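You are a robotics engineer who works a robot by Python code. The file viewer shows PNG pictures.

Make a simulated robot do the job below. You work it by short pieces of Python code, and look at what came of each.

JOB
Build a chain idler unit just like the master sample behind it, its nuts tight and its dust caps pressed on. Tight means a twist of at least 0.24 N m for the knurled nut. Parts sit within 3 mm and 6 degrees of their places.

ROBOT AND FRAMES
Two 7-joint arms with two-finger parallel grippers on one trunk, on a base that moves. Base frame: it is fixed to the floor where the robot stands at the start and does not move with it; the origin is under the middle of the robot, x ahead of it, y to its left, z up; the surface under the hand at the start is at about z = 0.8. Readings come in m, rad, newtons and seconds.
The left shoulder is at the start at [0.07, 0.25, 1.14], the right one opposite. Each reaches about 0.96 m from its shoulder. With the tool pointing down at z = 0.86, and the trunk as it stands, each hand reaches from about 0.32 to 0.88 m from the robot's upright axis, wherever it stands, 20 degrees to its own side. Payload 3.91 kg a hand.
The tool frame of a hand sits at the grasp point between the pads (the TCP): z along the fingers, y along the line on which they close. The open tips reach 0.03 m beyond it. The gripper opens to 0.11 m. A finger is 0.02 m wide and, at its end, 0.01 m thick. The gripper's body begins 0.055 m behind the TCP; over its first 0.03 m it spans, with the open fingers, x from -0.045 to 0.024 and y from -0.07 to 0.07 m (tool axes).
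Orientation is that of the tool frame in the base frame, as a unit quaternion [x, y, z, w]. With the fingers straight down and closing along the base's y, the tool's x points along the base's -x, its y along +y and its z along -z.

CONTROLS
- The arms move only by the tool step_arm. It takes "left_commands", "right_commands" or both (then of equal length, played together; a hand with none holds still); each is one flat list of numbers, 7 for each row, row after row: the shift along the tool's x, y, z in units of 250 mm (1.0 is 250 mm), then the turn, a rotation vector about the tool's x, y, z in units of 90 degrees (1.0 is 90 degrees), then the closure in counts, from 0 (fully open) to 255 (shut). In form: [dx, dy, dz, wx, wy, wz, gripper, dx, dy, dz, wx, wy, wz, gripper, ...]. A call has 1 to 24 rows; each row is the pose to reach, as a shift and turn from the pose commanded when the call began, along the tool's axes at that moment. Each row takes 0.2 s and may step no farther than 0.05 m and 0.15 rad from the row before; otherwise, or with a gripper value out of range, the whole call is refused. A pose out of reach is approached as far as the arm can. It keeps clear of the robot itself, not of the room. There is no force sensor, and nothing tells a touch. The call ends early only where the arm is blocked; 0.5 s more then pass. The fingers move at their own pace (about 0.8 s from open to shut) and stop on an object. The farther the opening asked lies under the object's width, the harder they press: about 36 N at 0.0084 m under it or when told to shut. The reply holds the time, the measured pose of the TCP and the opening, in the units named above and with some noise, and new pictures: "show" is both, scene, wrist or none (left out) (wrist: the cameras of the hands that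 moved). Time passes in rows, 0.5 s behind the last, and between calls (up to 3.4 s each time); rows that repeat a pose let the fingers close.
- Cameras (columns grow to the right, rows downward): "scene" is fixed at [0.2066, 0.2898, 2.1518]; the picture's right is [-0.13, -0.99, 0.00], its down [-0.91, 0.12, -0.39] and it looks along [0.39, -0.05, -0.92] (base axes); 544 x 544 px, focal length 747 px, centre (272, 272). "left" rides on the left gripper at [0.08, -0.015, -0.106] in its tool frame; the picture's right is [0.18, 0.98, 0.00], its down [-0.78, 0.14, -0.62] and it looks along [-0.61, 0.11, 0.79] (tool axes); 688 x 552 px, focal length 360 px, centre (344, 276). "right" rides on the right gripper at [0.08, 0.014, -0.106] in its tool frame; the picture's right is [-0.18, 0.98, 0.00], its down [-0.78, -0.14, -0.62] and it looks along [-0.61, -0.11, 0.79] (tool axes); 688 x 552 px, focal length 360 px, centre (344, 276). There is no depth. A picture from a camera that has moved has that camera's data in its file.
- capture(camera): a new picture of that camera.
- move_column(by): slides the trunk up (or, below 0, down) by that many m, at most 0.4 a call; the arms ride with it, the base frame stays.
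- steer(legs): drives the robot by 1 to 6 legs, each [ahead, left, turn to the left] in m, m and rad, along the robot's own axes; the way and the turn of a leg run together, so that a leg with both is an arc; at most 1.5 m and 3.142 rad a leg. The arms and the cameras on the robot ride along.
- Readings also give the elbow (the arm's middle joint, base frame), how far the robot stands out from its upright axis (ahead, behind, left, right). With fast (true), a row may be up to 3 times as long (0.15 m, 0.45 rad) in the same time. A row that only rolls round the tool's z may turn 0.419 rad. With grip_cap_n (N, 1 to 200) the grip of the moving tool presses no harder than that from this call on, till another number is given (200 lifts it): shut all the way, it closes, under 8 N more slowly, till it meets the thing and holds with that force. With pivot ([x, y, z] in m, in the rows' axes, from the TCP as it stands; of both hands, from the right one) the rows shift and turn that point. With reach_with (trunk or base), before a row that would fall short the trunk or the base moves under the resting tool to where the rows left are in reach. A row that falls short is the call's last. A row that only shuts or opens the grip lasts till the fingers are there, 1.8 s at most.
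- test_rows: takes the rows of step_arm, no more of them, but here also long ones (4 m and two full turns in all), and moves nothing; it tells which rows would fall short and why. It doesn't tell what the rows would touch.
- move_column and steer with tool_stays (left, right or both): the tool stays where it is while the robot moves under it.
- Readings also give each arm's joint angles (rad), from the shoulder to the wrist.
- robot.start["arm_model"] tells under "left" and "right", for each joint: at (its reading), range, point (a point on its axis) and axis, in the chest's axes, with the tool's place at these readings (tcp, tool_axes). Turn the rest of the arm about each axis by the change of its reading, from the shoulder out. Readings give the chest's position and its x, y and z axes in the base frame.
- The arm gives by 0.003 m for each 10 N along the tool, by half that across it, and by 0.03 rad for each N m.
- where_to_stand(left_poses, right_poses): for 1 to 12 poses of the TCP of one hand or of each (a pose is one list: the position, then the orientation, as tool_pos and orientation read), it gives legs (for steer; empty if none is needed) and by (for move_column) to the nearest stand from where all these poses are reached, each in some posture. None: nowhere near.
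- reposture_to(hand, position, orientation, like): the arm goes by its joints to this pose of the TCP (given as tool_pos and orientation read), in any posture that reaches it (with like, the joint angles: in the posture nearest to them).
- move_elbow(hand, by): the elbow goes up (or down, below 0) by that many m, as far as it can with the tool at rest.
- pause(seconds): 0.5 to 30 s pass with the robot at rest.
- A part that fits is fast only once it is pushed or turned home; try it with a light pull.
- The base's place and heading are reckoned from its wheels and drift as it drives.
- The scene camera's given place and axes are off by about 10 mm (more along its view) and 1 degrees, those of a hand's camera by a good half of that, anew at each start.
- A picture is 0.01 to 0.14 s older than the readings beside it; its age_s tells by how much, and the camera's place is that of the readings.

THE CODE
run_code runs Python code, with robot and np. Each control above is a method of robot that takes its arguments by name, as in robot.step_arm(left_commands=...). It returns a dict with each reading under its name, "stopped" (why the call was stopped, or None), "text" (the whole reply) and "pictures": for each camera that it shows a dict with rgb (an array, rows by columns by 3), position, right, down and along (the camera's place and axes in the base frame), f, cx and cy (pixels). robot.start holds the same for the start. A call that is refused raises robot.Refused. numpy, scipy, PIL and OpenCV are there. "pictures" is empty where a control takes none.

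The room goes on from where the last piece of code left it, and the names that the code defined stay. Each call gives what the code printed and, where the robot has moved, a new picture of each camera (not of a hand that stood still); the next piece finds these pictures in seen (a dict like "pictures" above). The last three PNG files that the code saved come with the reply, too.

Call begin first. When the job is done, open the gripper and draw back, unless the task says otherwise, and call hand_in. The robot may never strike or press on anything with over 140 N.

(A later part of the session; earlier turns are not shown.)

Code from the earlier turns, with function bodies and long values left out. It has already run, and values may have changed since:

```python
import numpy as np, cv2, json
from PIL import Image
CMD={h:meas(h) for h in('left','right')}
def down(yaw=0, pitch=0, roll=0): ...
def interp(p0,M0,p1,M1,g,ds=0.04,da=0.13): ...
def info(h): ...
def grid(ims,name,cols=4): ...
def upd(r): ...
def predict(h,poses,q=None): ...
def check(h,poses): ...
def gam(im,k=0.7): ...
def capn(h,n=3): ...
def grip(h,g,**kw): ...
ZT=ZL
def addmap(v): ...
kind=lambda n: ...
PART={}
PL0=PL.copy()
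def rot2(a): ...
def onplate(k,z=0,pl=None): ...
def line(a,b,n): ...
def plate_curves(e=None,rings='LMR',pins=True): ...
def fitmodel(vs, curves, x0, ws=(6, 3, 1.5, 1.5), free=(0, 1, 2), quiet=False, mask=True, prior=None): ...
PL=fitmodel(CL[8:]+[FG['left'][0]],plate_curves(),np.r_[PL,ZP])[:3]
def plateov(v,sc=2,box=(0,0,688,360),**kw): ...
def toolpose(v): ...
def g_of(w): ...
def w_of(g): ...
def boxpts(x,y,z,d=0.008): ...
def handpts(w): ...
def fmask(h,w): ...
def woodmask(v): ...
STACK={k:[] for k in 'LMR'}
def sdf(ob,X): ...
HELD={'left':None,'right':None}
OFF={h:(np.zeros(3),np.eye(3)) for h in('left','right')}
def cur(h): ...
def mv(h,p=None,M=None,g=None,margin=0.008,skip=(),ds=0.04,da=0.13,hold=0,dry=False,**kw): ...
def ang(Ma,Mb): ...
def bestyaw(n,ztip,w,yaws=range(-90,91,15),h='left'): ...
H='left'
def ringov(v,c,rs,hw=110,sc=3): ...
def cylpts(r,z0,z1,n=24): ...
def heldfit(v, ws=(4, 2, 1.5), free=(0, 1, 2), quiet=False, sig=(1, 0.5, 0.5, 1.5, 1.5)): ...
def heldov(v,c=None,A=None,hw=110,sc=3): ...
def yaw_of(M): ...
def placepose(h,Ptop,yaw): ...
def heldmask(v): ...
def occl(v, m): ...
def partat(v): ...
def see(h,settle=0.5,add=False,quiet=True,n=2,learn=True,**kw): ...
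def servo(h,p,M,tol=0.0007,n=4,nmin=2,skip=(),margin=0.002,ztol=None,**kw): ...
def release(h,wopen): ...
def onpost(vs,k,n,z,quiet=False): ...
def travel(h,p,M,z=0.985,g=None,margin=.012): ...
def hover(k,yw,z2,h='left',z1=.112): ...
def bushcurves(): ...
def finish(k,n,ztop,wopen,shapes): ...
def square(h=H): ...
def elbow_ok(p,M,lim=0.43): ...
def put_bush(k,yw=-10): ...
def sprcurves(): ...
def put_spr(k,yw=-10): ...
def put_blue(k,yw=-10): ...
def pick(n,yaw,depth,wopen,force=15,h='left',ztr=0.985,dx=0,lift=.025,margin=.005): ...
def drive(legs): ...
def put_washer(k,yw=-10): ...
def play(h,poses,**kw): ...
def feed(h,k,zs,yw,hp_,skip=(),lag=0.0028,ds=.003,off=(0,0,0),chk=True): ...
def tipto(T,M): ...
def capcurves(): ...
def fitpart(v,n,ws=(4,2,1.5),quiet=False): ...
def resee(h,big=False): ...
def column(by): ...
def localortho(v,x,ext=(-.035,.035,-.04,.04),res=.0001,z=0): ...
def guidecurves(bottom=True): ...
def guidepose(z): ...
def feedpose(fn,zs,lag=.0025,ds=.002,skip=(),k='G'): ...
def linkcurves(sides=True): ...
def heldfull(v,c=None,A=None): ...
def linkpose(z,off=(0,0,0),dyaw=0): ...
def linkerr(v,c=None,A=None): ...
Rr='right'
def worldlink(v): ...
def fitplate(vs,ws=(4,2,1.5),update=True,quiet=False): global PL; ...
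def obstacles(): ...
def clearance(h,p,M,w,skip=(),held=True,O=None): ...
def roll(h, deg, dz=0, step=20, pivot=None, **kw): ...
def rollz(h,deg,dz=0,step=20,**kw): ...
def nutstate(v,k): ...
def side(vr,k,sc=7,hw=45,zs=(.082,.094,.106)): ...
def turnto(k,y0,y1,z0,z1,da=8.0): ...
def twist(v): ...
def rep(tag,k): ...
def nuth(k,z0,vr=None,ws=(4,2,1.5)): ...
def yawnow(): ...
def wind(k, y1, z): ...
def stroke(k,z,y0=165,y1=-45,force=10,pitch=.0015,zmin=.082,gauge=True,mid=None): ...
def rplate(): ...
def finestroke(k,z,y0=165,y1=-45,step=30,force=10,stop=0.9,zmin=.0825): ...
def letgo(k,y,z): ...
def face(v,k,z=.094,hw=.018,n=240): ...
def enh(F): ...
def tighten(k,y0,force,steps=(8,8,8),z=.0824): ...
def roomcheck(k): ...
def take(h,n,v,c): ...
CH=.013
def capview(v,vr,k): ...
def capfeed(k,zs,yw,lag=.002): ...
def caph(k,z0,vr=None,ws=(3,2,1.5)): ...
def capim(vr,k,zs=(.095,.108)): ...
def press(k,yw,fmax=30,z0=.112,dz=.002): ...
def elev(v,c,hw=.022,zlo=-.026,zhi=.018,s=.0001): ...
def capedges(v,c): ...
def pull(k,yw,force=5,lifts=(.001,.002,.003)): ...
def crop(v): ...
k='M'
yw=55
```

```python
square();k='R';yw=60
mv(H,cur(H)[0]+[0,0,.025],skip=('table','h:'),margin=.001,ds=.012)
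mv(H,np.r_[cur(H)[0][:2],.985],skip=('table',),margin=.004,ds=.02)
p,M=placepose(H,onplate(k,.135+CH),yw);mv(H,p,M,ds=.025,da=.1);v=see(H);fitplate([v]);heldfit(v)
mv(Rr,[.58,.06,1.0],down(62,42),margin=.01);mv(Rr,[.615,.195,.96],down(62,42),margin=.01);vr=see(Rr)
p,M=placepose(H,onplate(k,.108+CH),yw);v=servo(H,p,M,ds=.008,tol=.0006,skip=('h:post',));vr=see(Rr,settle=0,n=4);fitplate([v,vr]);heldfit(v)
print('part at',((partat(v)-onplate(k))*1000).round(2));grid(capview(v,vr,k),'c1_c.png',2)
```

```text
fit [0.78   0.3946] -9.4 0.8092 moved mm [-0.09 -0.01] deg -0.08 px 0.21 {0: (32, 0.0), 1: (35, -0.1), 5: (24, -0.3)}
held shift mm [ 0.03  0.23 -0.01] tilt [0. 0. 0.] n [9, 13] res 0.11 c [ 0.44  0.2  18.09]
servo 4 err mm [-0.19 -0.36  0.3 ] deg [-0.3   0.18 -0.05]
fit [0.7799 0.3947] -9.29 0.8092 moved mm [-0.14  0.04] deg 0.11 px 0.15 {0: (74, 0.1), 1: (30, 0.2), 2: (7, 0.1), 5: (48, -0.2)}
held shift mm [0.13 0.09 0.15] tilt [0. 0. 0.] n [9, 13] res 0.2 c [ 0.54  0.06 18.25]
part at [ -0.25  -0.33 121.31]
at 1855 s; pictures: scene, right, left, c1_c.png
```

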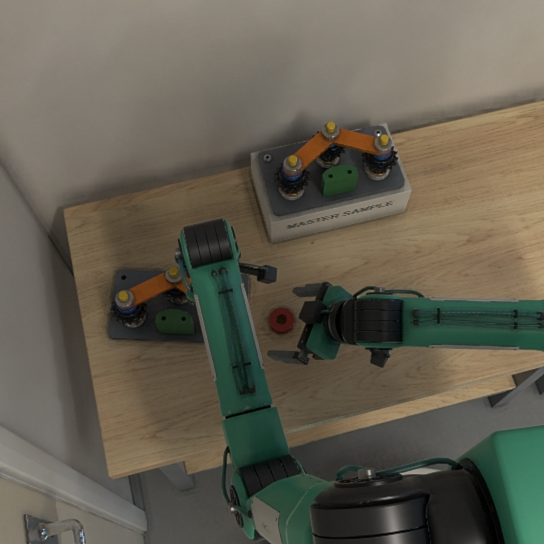

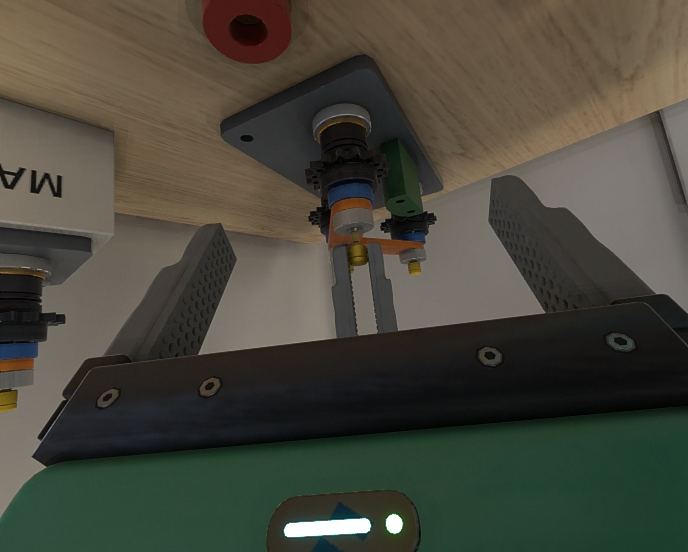

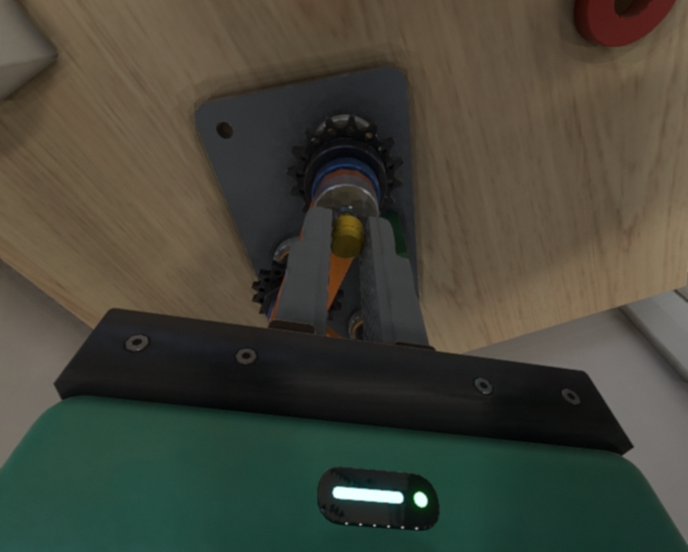

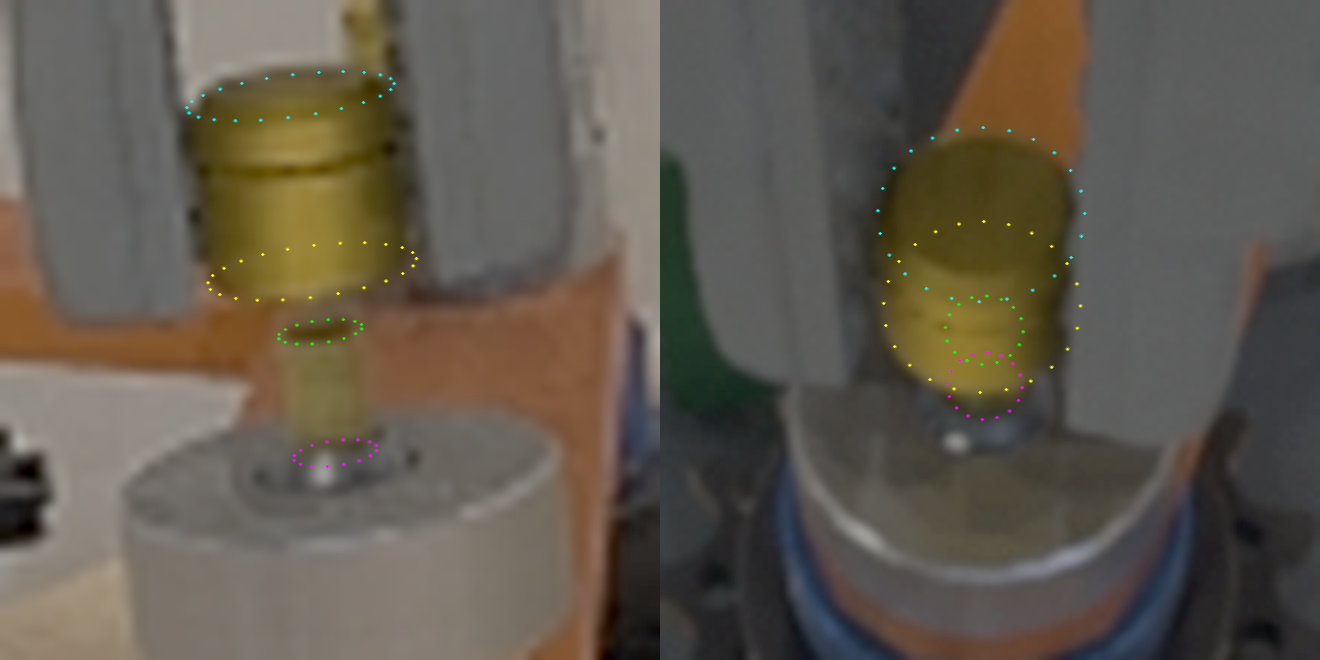

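```python
p,M=placepose(H,onplate(k,.1055+CH),yw);v=servo(H,p,M,ds=.003,tol=.0004,n=7,skip=('h:post','f:post'))
ims=capfeed(k,(.1035,.1015,.0995,.0975,.096,.095),yw);grid(ims,'c1_d.png',3)
```

```text
servo 4 err mm [-0.05 -0.06 -0.04] deg [ 0.04 -0.27 -0.06]
z 103.5 dev [ 1.1 -0.   0.7] [ 0.05  0.31 -0.06] slip [0.  0.2 0.3] w 0.0151
z 101.5 dev [-0.   0.   0.4] [ 0.05  0.27 -0.06] slip [ 0.  -0.1  0.9] w 0.0151
z 99.5 dev [-0.  -0.4  0.2] [ 0.14  0.22 -0.05] slip [0.  0.2 0.3] w 0.0151
z 97.5 dev [ 0.6 -0.3  0.7] [ 0.07  0.33 -0.06] slip [ 0. -0.  1.] w 0.0151
z 96.0 dev [ 0.5 -0.3  1. ] [ 0.05  0.29 -0.06] slip [0.  0.1 0.5] w 0.0151
z 95.0 dev [ 0.4 -0.2  1.6] [ 0.03  0.29 -0.06] slip [0.  0.2 0.3] w 0.0151
at 1865 s; pictures: scene, left, c1_d.png
```

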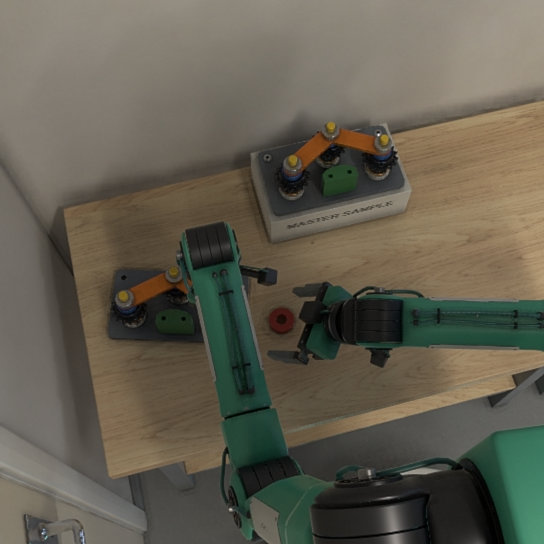

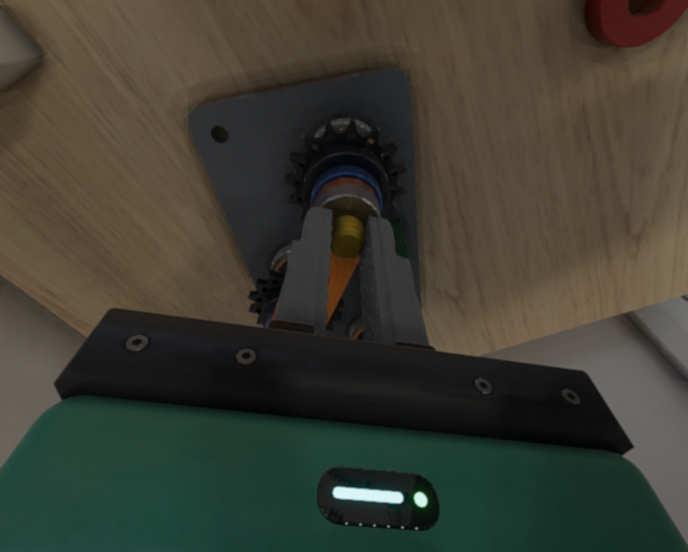

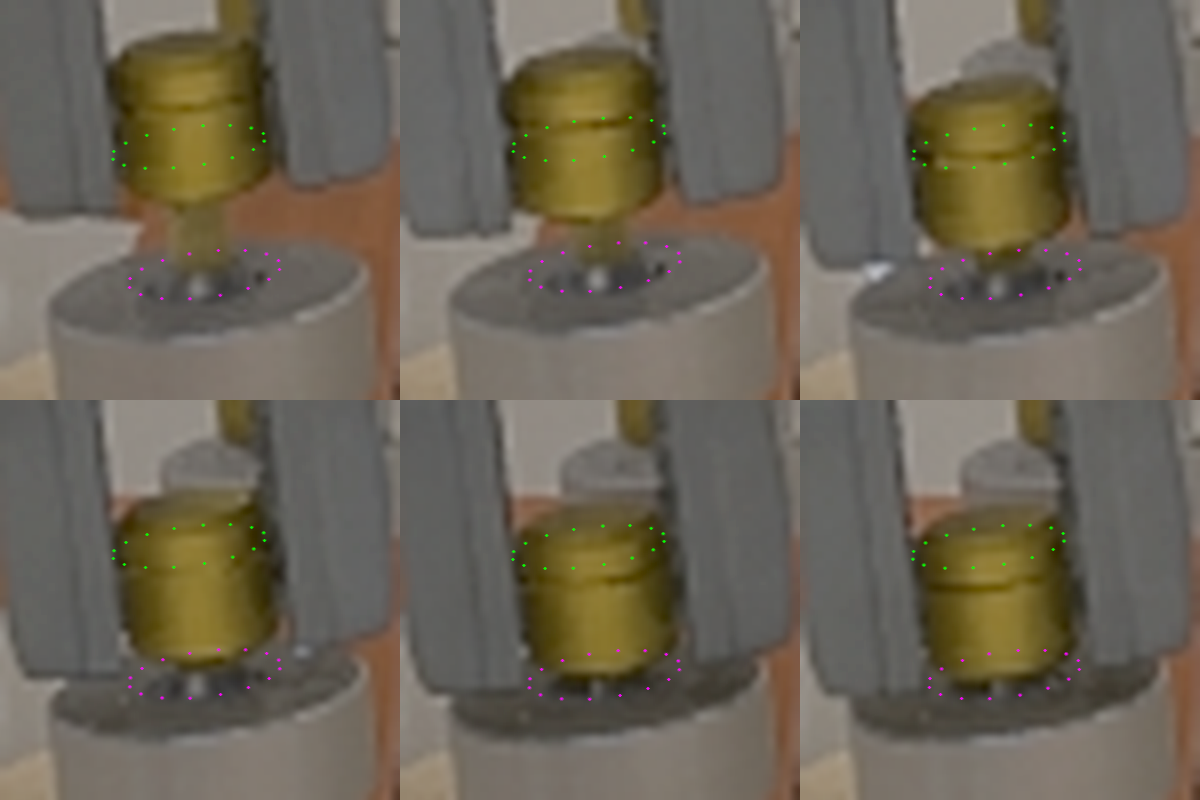

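```python
release(H,.028);zc,vr=caph(k,.1095);print('cap top',zc);ims=[capim(vr,k)]
STACK[k].append(('cap',.0075,.095,.110))
mv(H,cur(H)[0]+[0,0,.025],skip=('f:st','f:post'),margin=.001,ds=.008)
grip(H,255,grip_cap_n=20)
v=servo(H,onplate(k,.114+.031),down(yw),ds=.004,tol=.0007,skip=('f:st','f:post'));zc,vr=caph(k,.1095);print('cap top',zc,v['w']);ims.append(capim(vr,k))
ims+=press(k,yw,fmax=34,z0=.110);ims+=pull(k,yw);grid(ims,'c1_e.png',4)
```

```text
cap top 0.10942220263762548
servo 2 err mm [ 0.14 -0.13  0.3 ] deg [-0.12  0.29 -0.05]
cap top 0.10943074322694679 0.0
cmd 110.0 tip at 110.17 xy [0.7 0.6] F~ 1 w 0.0
cmd 108.0 tip at 110.13 xy [0.7 0.6] F~ 7 w 0.0
cmd 106.0 tip at 110.05 xy [1.2 0.5] F~ 14 w 0.0
cmd 104.0 tip at 110.05 xy [1.3 0.4] F~ 20 w 0.0
cmd 102.0 tip at 109.97 xy [1.5 0.3] F~ 27 w 0.0
cmd 100.0 tip at 109.94 xy [1.7 0.1] F~ 33 w 0.0
cmd 98.0 tip at 109.89 xy [ 2.1 -0.1] F~ 40 w 0.0
cap top 107.07
before 109.35
servo 3 err mm [ 0.11 -0.21 -0.34] deg [ 0.06 -0.03 -0.05]
w 0.0143 dev [ 0.1 -0.  -0.4]
lift 1.0 hand rose 0.01 cap top 109.56 w 0.0143
lift 2.0 hand rose 0.09 cap top 109.43 w 0.0143
lift 3.0 hand rose 2.45 cap top 109.38 w 0.0149
released: hand rose 3.66
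after 109.26
at 1893 s; pictures: scene, left, c1_e.png
```

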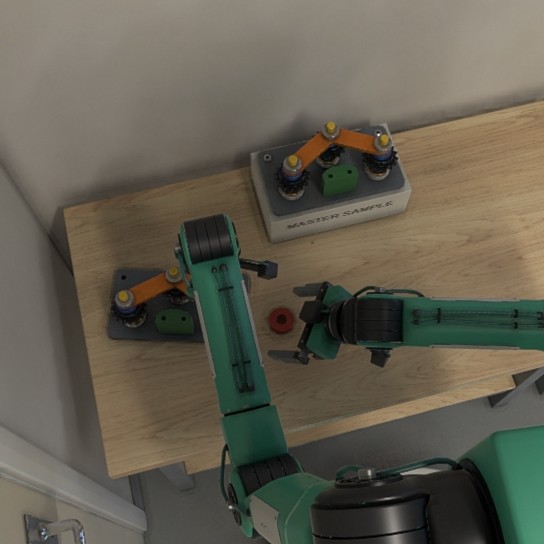

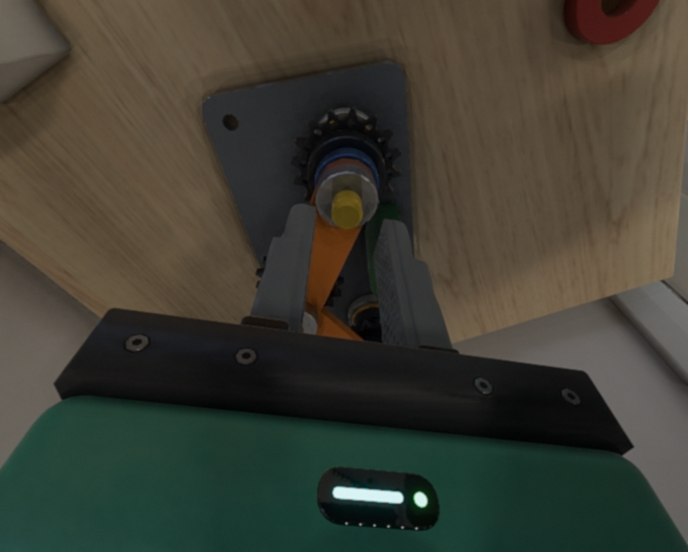

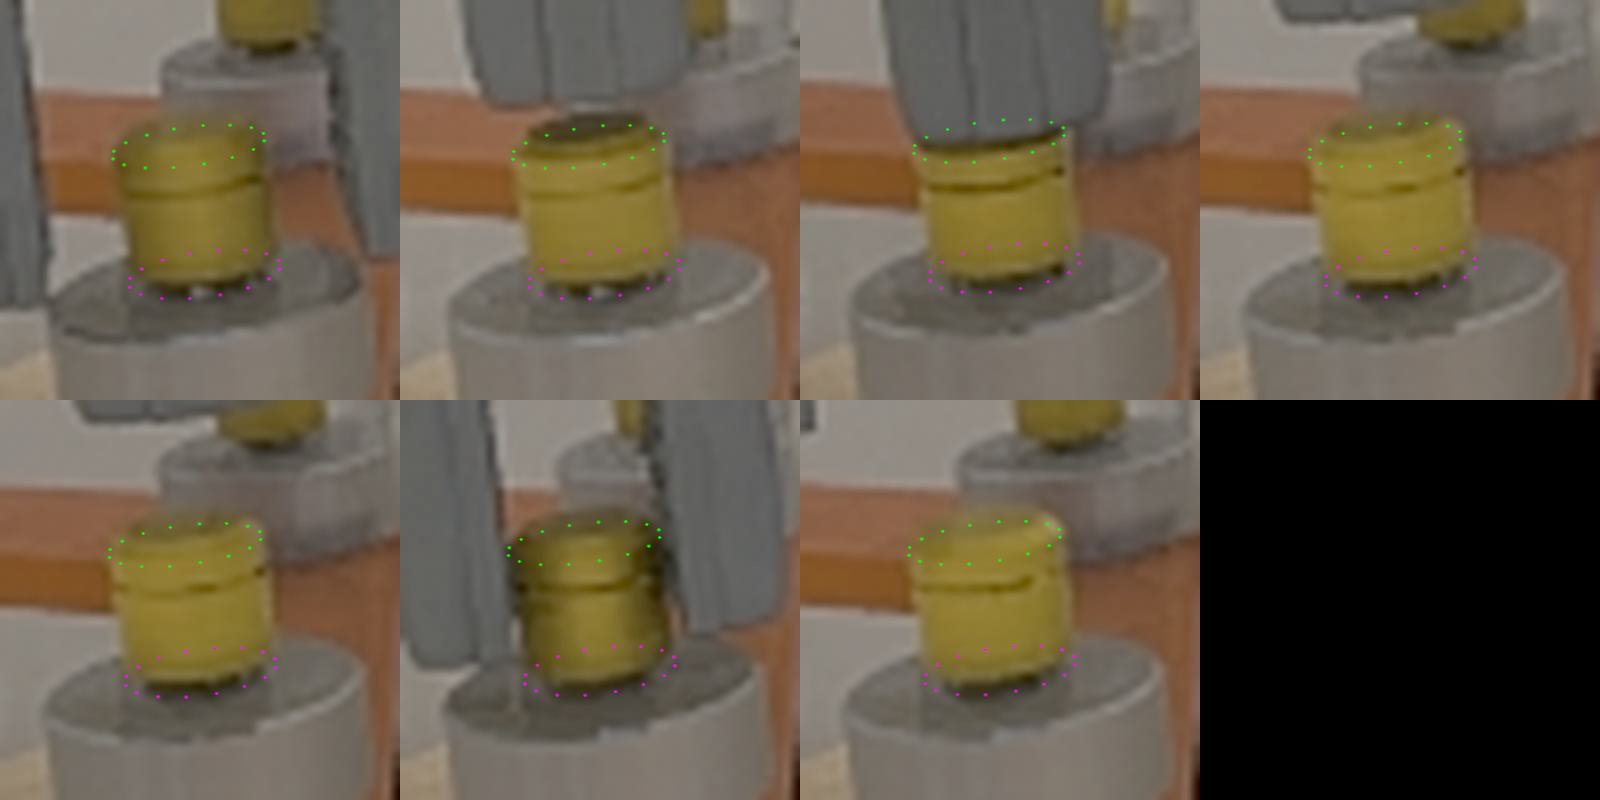

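```python
mv(H,cur(H)[0]+[0,0,.05],skip=('f:st','f:post'),margin=.001,ds=.02)
mv(Rr,[.58,.06,1.0],down(62,42),margin=.01);mv(Rr,[.50,-.28,1.05],down(25,20),margin=.01)
grip(H,0,grip_cap_n=200)
midU=(onplate('L',0)+onplate('R',0))/2;hU=np.degrees(PL[2]);midM=np.array([.9142,.081,.9]);hM=7.4
def vp(mid,hd,ry,d=.115,h=.12,pitch=30): a=np.radians(hd+ry);return mid+[-d*np.cos(a),-d*np.sin(a),h],down(hd+ry,pitch)
for nm,(mid,hd) in dict(U=(midU,hU),M=(midM,hM)).items():
    for ry in (0,12,25):
        p,M=vp(mid,hd,ry);poses=interp(*CMD[H],p-OFF[H][0],OFF[H][1].T@M,0,.03,.1);o=predict(H,poses)
        print(nm,ry,p.round(3),check(H,poses),o[-1][0].round(2),np.round(o[-1][2],3),clearance(H,p,M,.11)[:2])
```

```text
U 0 [0.59  0.426 0.929] True [-0.34  0.59  0.18  1.76  0.74 -0.98 -0.25] [0.13  0.414 1.143] [(0.0753, 'f:stlinkL'), (0.0753, 'f:stlinkR')]
U 12 [0.589 0.402 0.929] True [-0.35  0.53  0.14  1.84  0.51 -1.    0.08] [0.125 0.394 1.131] [(0.0564, 'f:stlinkR'), (0.0596, 'f:stRnut')]
U 25 [0.593 0.376 0.929] True [-0.31  0.46  0.08  1.88  0.27 -1.08  0.39] [0.131 0.367 1.114] [(0.0375, 'f:stlinkR'), (0.0406, 'f:stRnut')]
M 0 [0.8   0.066 1.02 ] True [ 0.38  0.11 -0.48  1.58 -0.03 -1.44  0.61] [0.388 0.224 1.097] [(0.0681, 'f:ms0'), (0.0682, 'f:ms2')]
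M 12 [0.806 0.043 1.02 ] True [ 0.41  0.02 -0.51  1.5  -0.16 -1.5   0.82] [0.401 0.191 1.102] [(0.0537, 'f:ms2'), (0.0564, 'f:mt2')]
M 25 [0.817 0.019 1.02 ] True [ 0.48 -0.07 -0.52  1.37 -0.28 -1.57  1.04] [0.422 0.153 1.115] [(0.0373, 'f:mt2'), (0.0408, 'f:ms2')]
at 1901 s; pictures: scene, right, left
```

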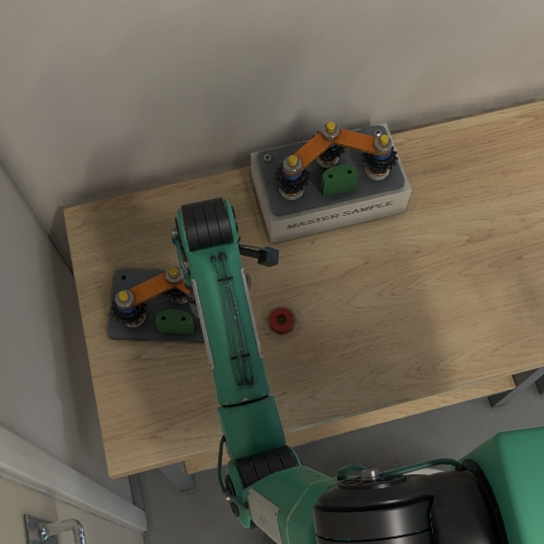

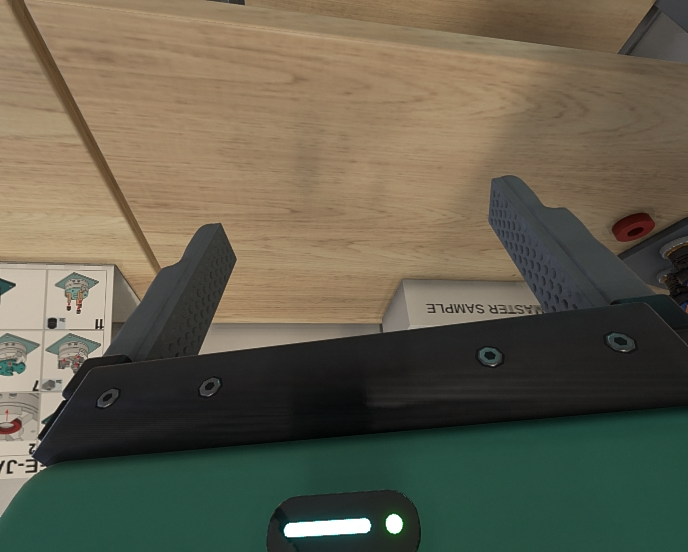

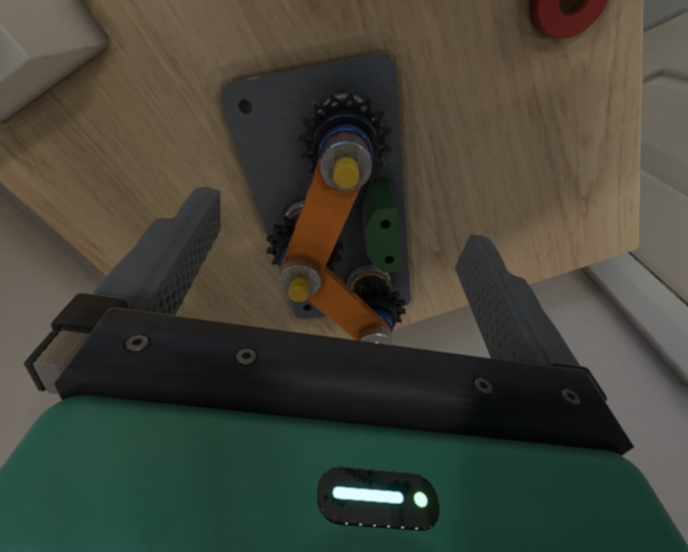

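```python
pU,MU=vp(midU,hU,8,d=.10,h=.175,pitch=40);pM_,MM=vp(midM,hM,8,d=.10,h=.175,pitch=40)
mv(H,[.65,.35,1.02],down(25,15),margin=.02);mv(H,pU,MU,margin=.02);vU=see(H,n=8);info(H)
mv(H,[.70,.25,1.08],down(8,40),margin=.02);mv(H,pM_,MM,margin=.02);upd(robot.pause(seconds=.5));vMM=capn(H,8);info(H)
def cr(v): return gam(np.array(Image.fromarray(v['rgb']).crop((130,0,560,260)).resize((1290,780),Image.LANCZOS))[::-1,::-1],.62)
grid([cr(vU),cr(vMM)],'final_cmp.png',1)
```

```text
left pos [0.6027 0.4115 0.9844] err mm [-0.6 -0.6 -2.1] deg [ 0.04  0.05 -0.05] w 0.1097 q [-0.41, 0.574, 0.209, 1.93, 0.602, -0.876, 0.005] elb [0.1104, 0.4117, 1.1453] chest [0.1589, -0.0591, 1.4598]
left pos [0.8223 0.054  1.0802] err mm [ 3.5 -1.   1.1] deg [ 0.03  0.27 -0.16] w 0.1097 q [0.351, -0.087, -0.358, 1.639, -0.356, -1.421, 0.592] elb [0.3777, 0.1508, 1.0928] chest [0.1595, -0.0617, 1.4605]
at 1909 s; pictures: scene, left, final_cmp.png
```

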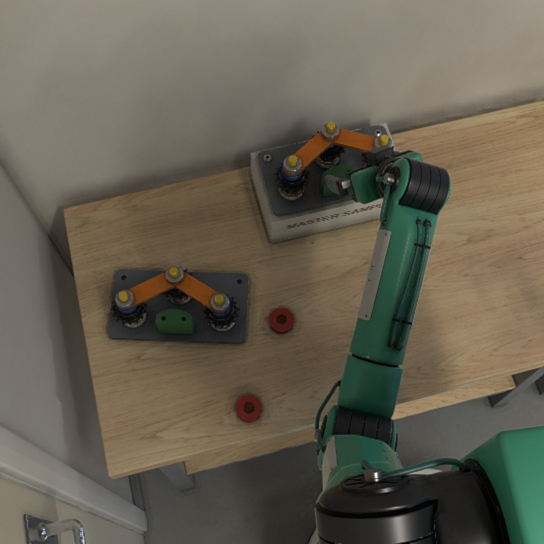

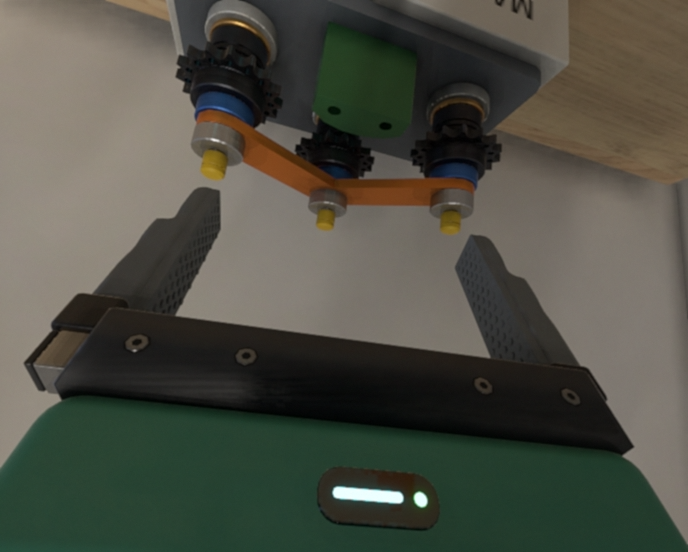

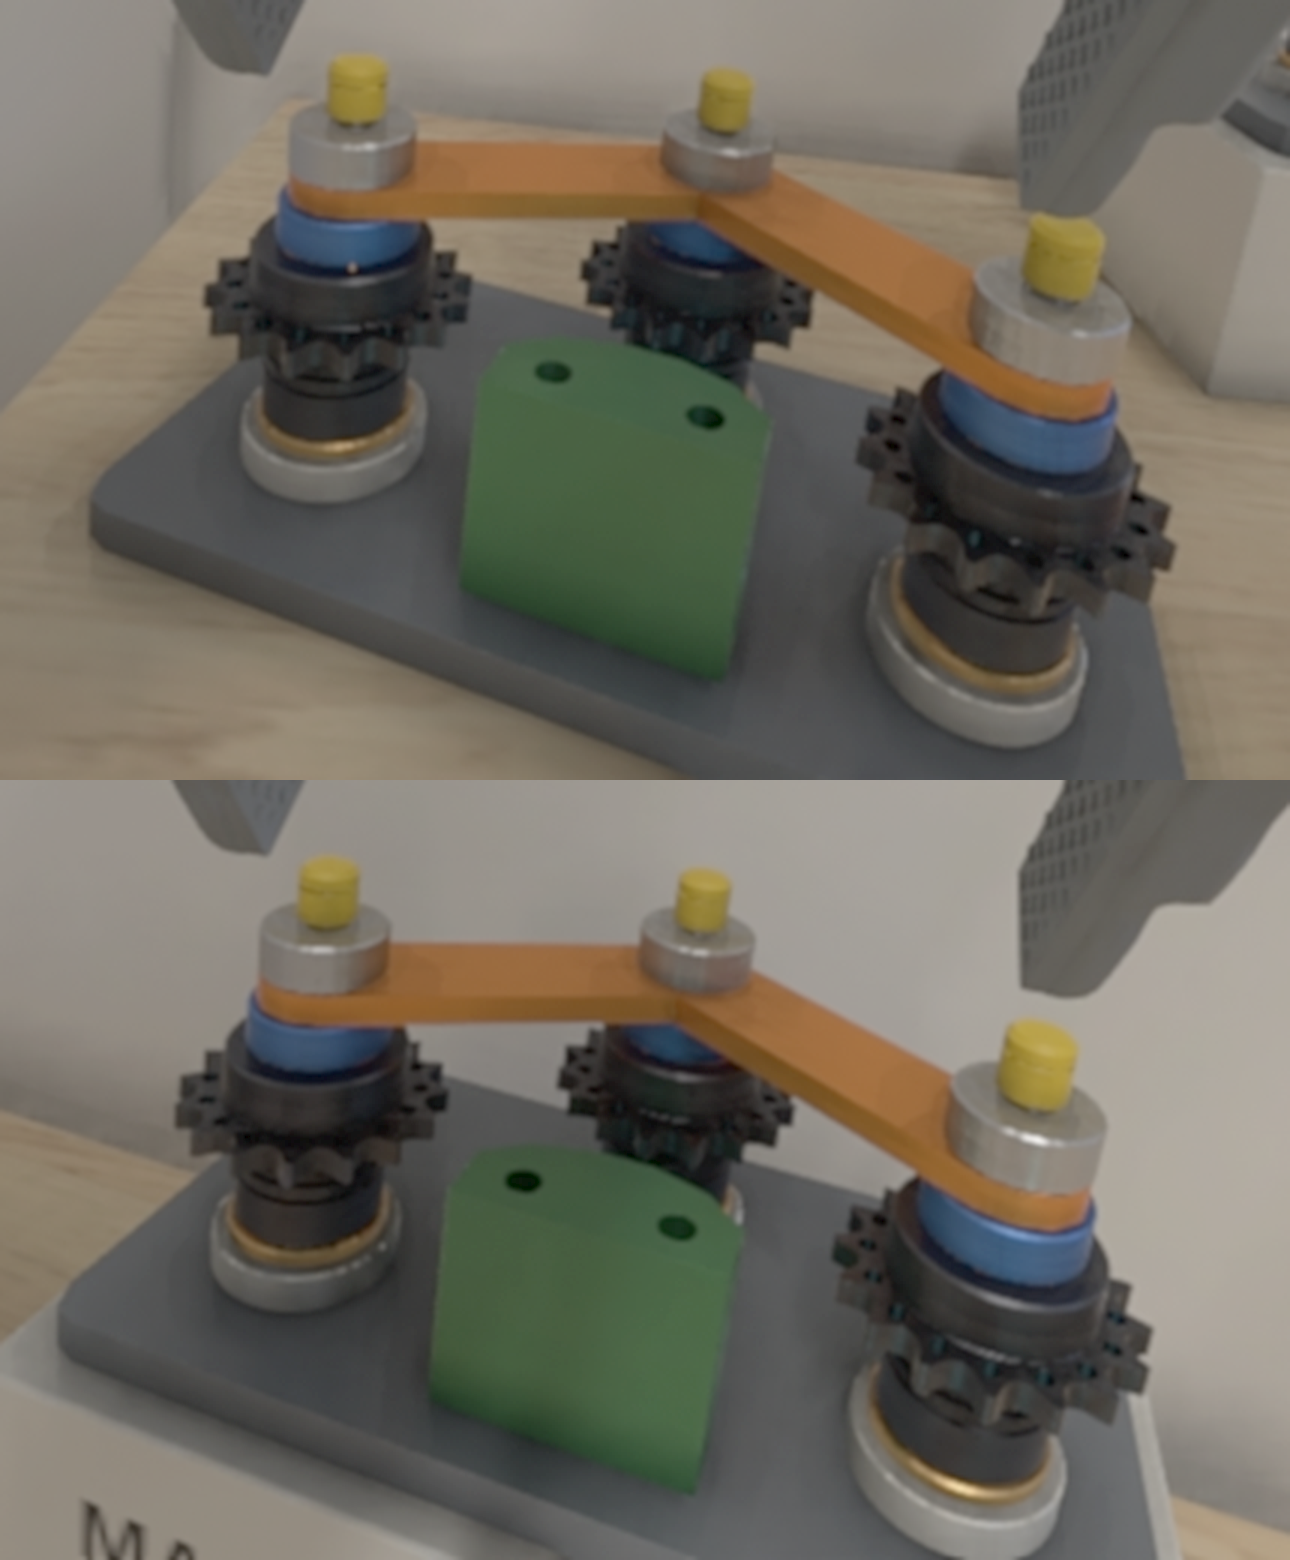

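```python
mv(H,[.68,.12,1.09],down(10,25),margin=.02);mv(H,[.56,.24,1.03],down(10,5),margin=.02);v=see(H,n=4)
for n in ('red1','red2'):
    try: print(n,((fitpart(v,n,quiet=True)-PART[n])*1000).round(1))
    except Exception as e: print(n,e)
print('plate vs start',((onplate('M')-onplate('M',pl=PL0))*1000).round(1),((onplate('R')-onplate('R',pl=PL0))*1000).round(1),np.degrees(PL[2]-PL0[2]).round(1))
mv(H,[.52,.16,1.08],down(10,5),margin=.02);upd(robot.pause(seconds=2));info(H);info(Rr)
s=robot.capture(camera='scene')['pictures']['scene']['rgb'];Image.fromarray(s).crop((80,100,440,460)).resize((1080,1080),Image.LANCZOS).save('final_scene.png')
```

```text
red1 [ 0.3 -0.1  0. ]
red2 [-0.4 -0.3  0. ]
plate vs start [  6.1 -13.8   0. ] [ 12.5 -19.6   0. ] 5.1
left pos [0.5209 0.1597 1.0799] err mm [ 0.9 -3.5 -2.3] deg [-0.02 -0.09  0.05] w 0.1097 q [0.037, 0.52, -0.445, 2.344, 0.478, -2.012, 0.915] elb [0.2528, 0.382, 1.1111] chest [0.1585, -0.0605, 1.4593]
right pos [ 0.5004 -0.2831  1.0525] err mm [-0.7  1.2  0.7] deg [-0.22  0.14 -0.04] w 0.1098 q [0.461, 1.101, -1.25, 2.414, 0.473, -1.237, 0.906] elb [0.3225, -0.6568, 1.2878] chest [0.1585, -0.0605, 1.4593]
at 1916 s; pictures: scene, left, final_scene.png
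```

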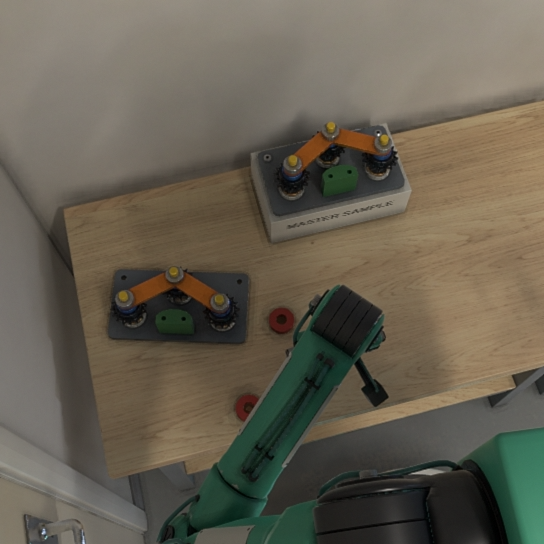

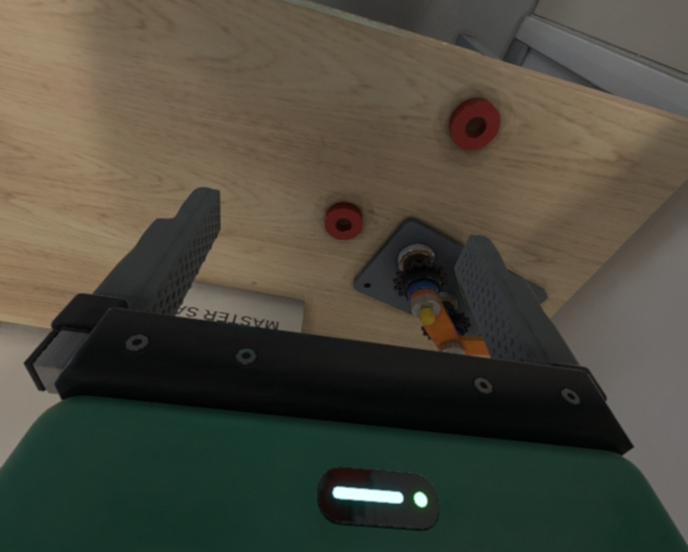

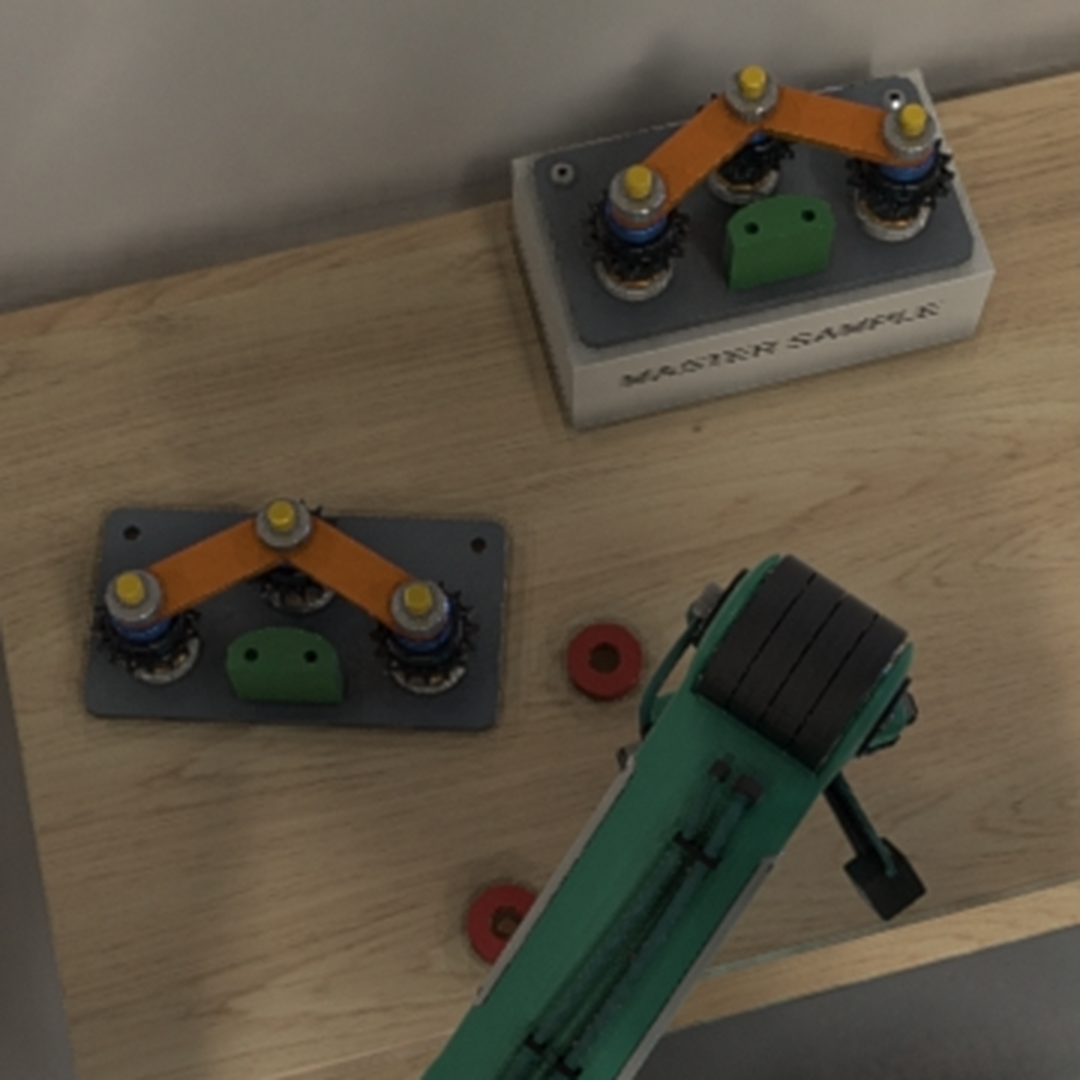

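Request:
hand_in()

```text
Handed in.
```

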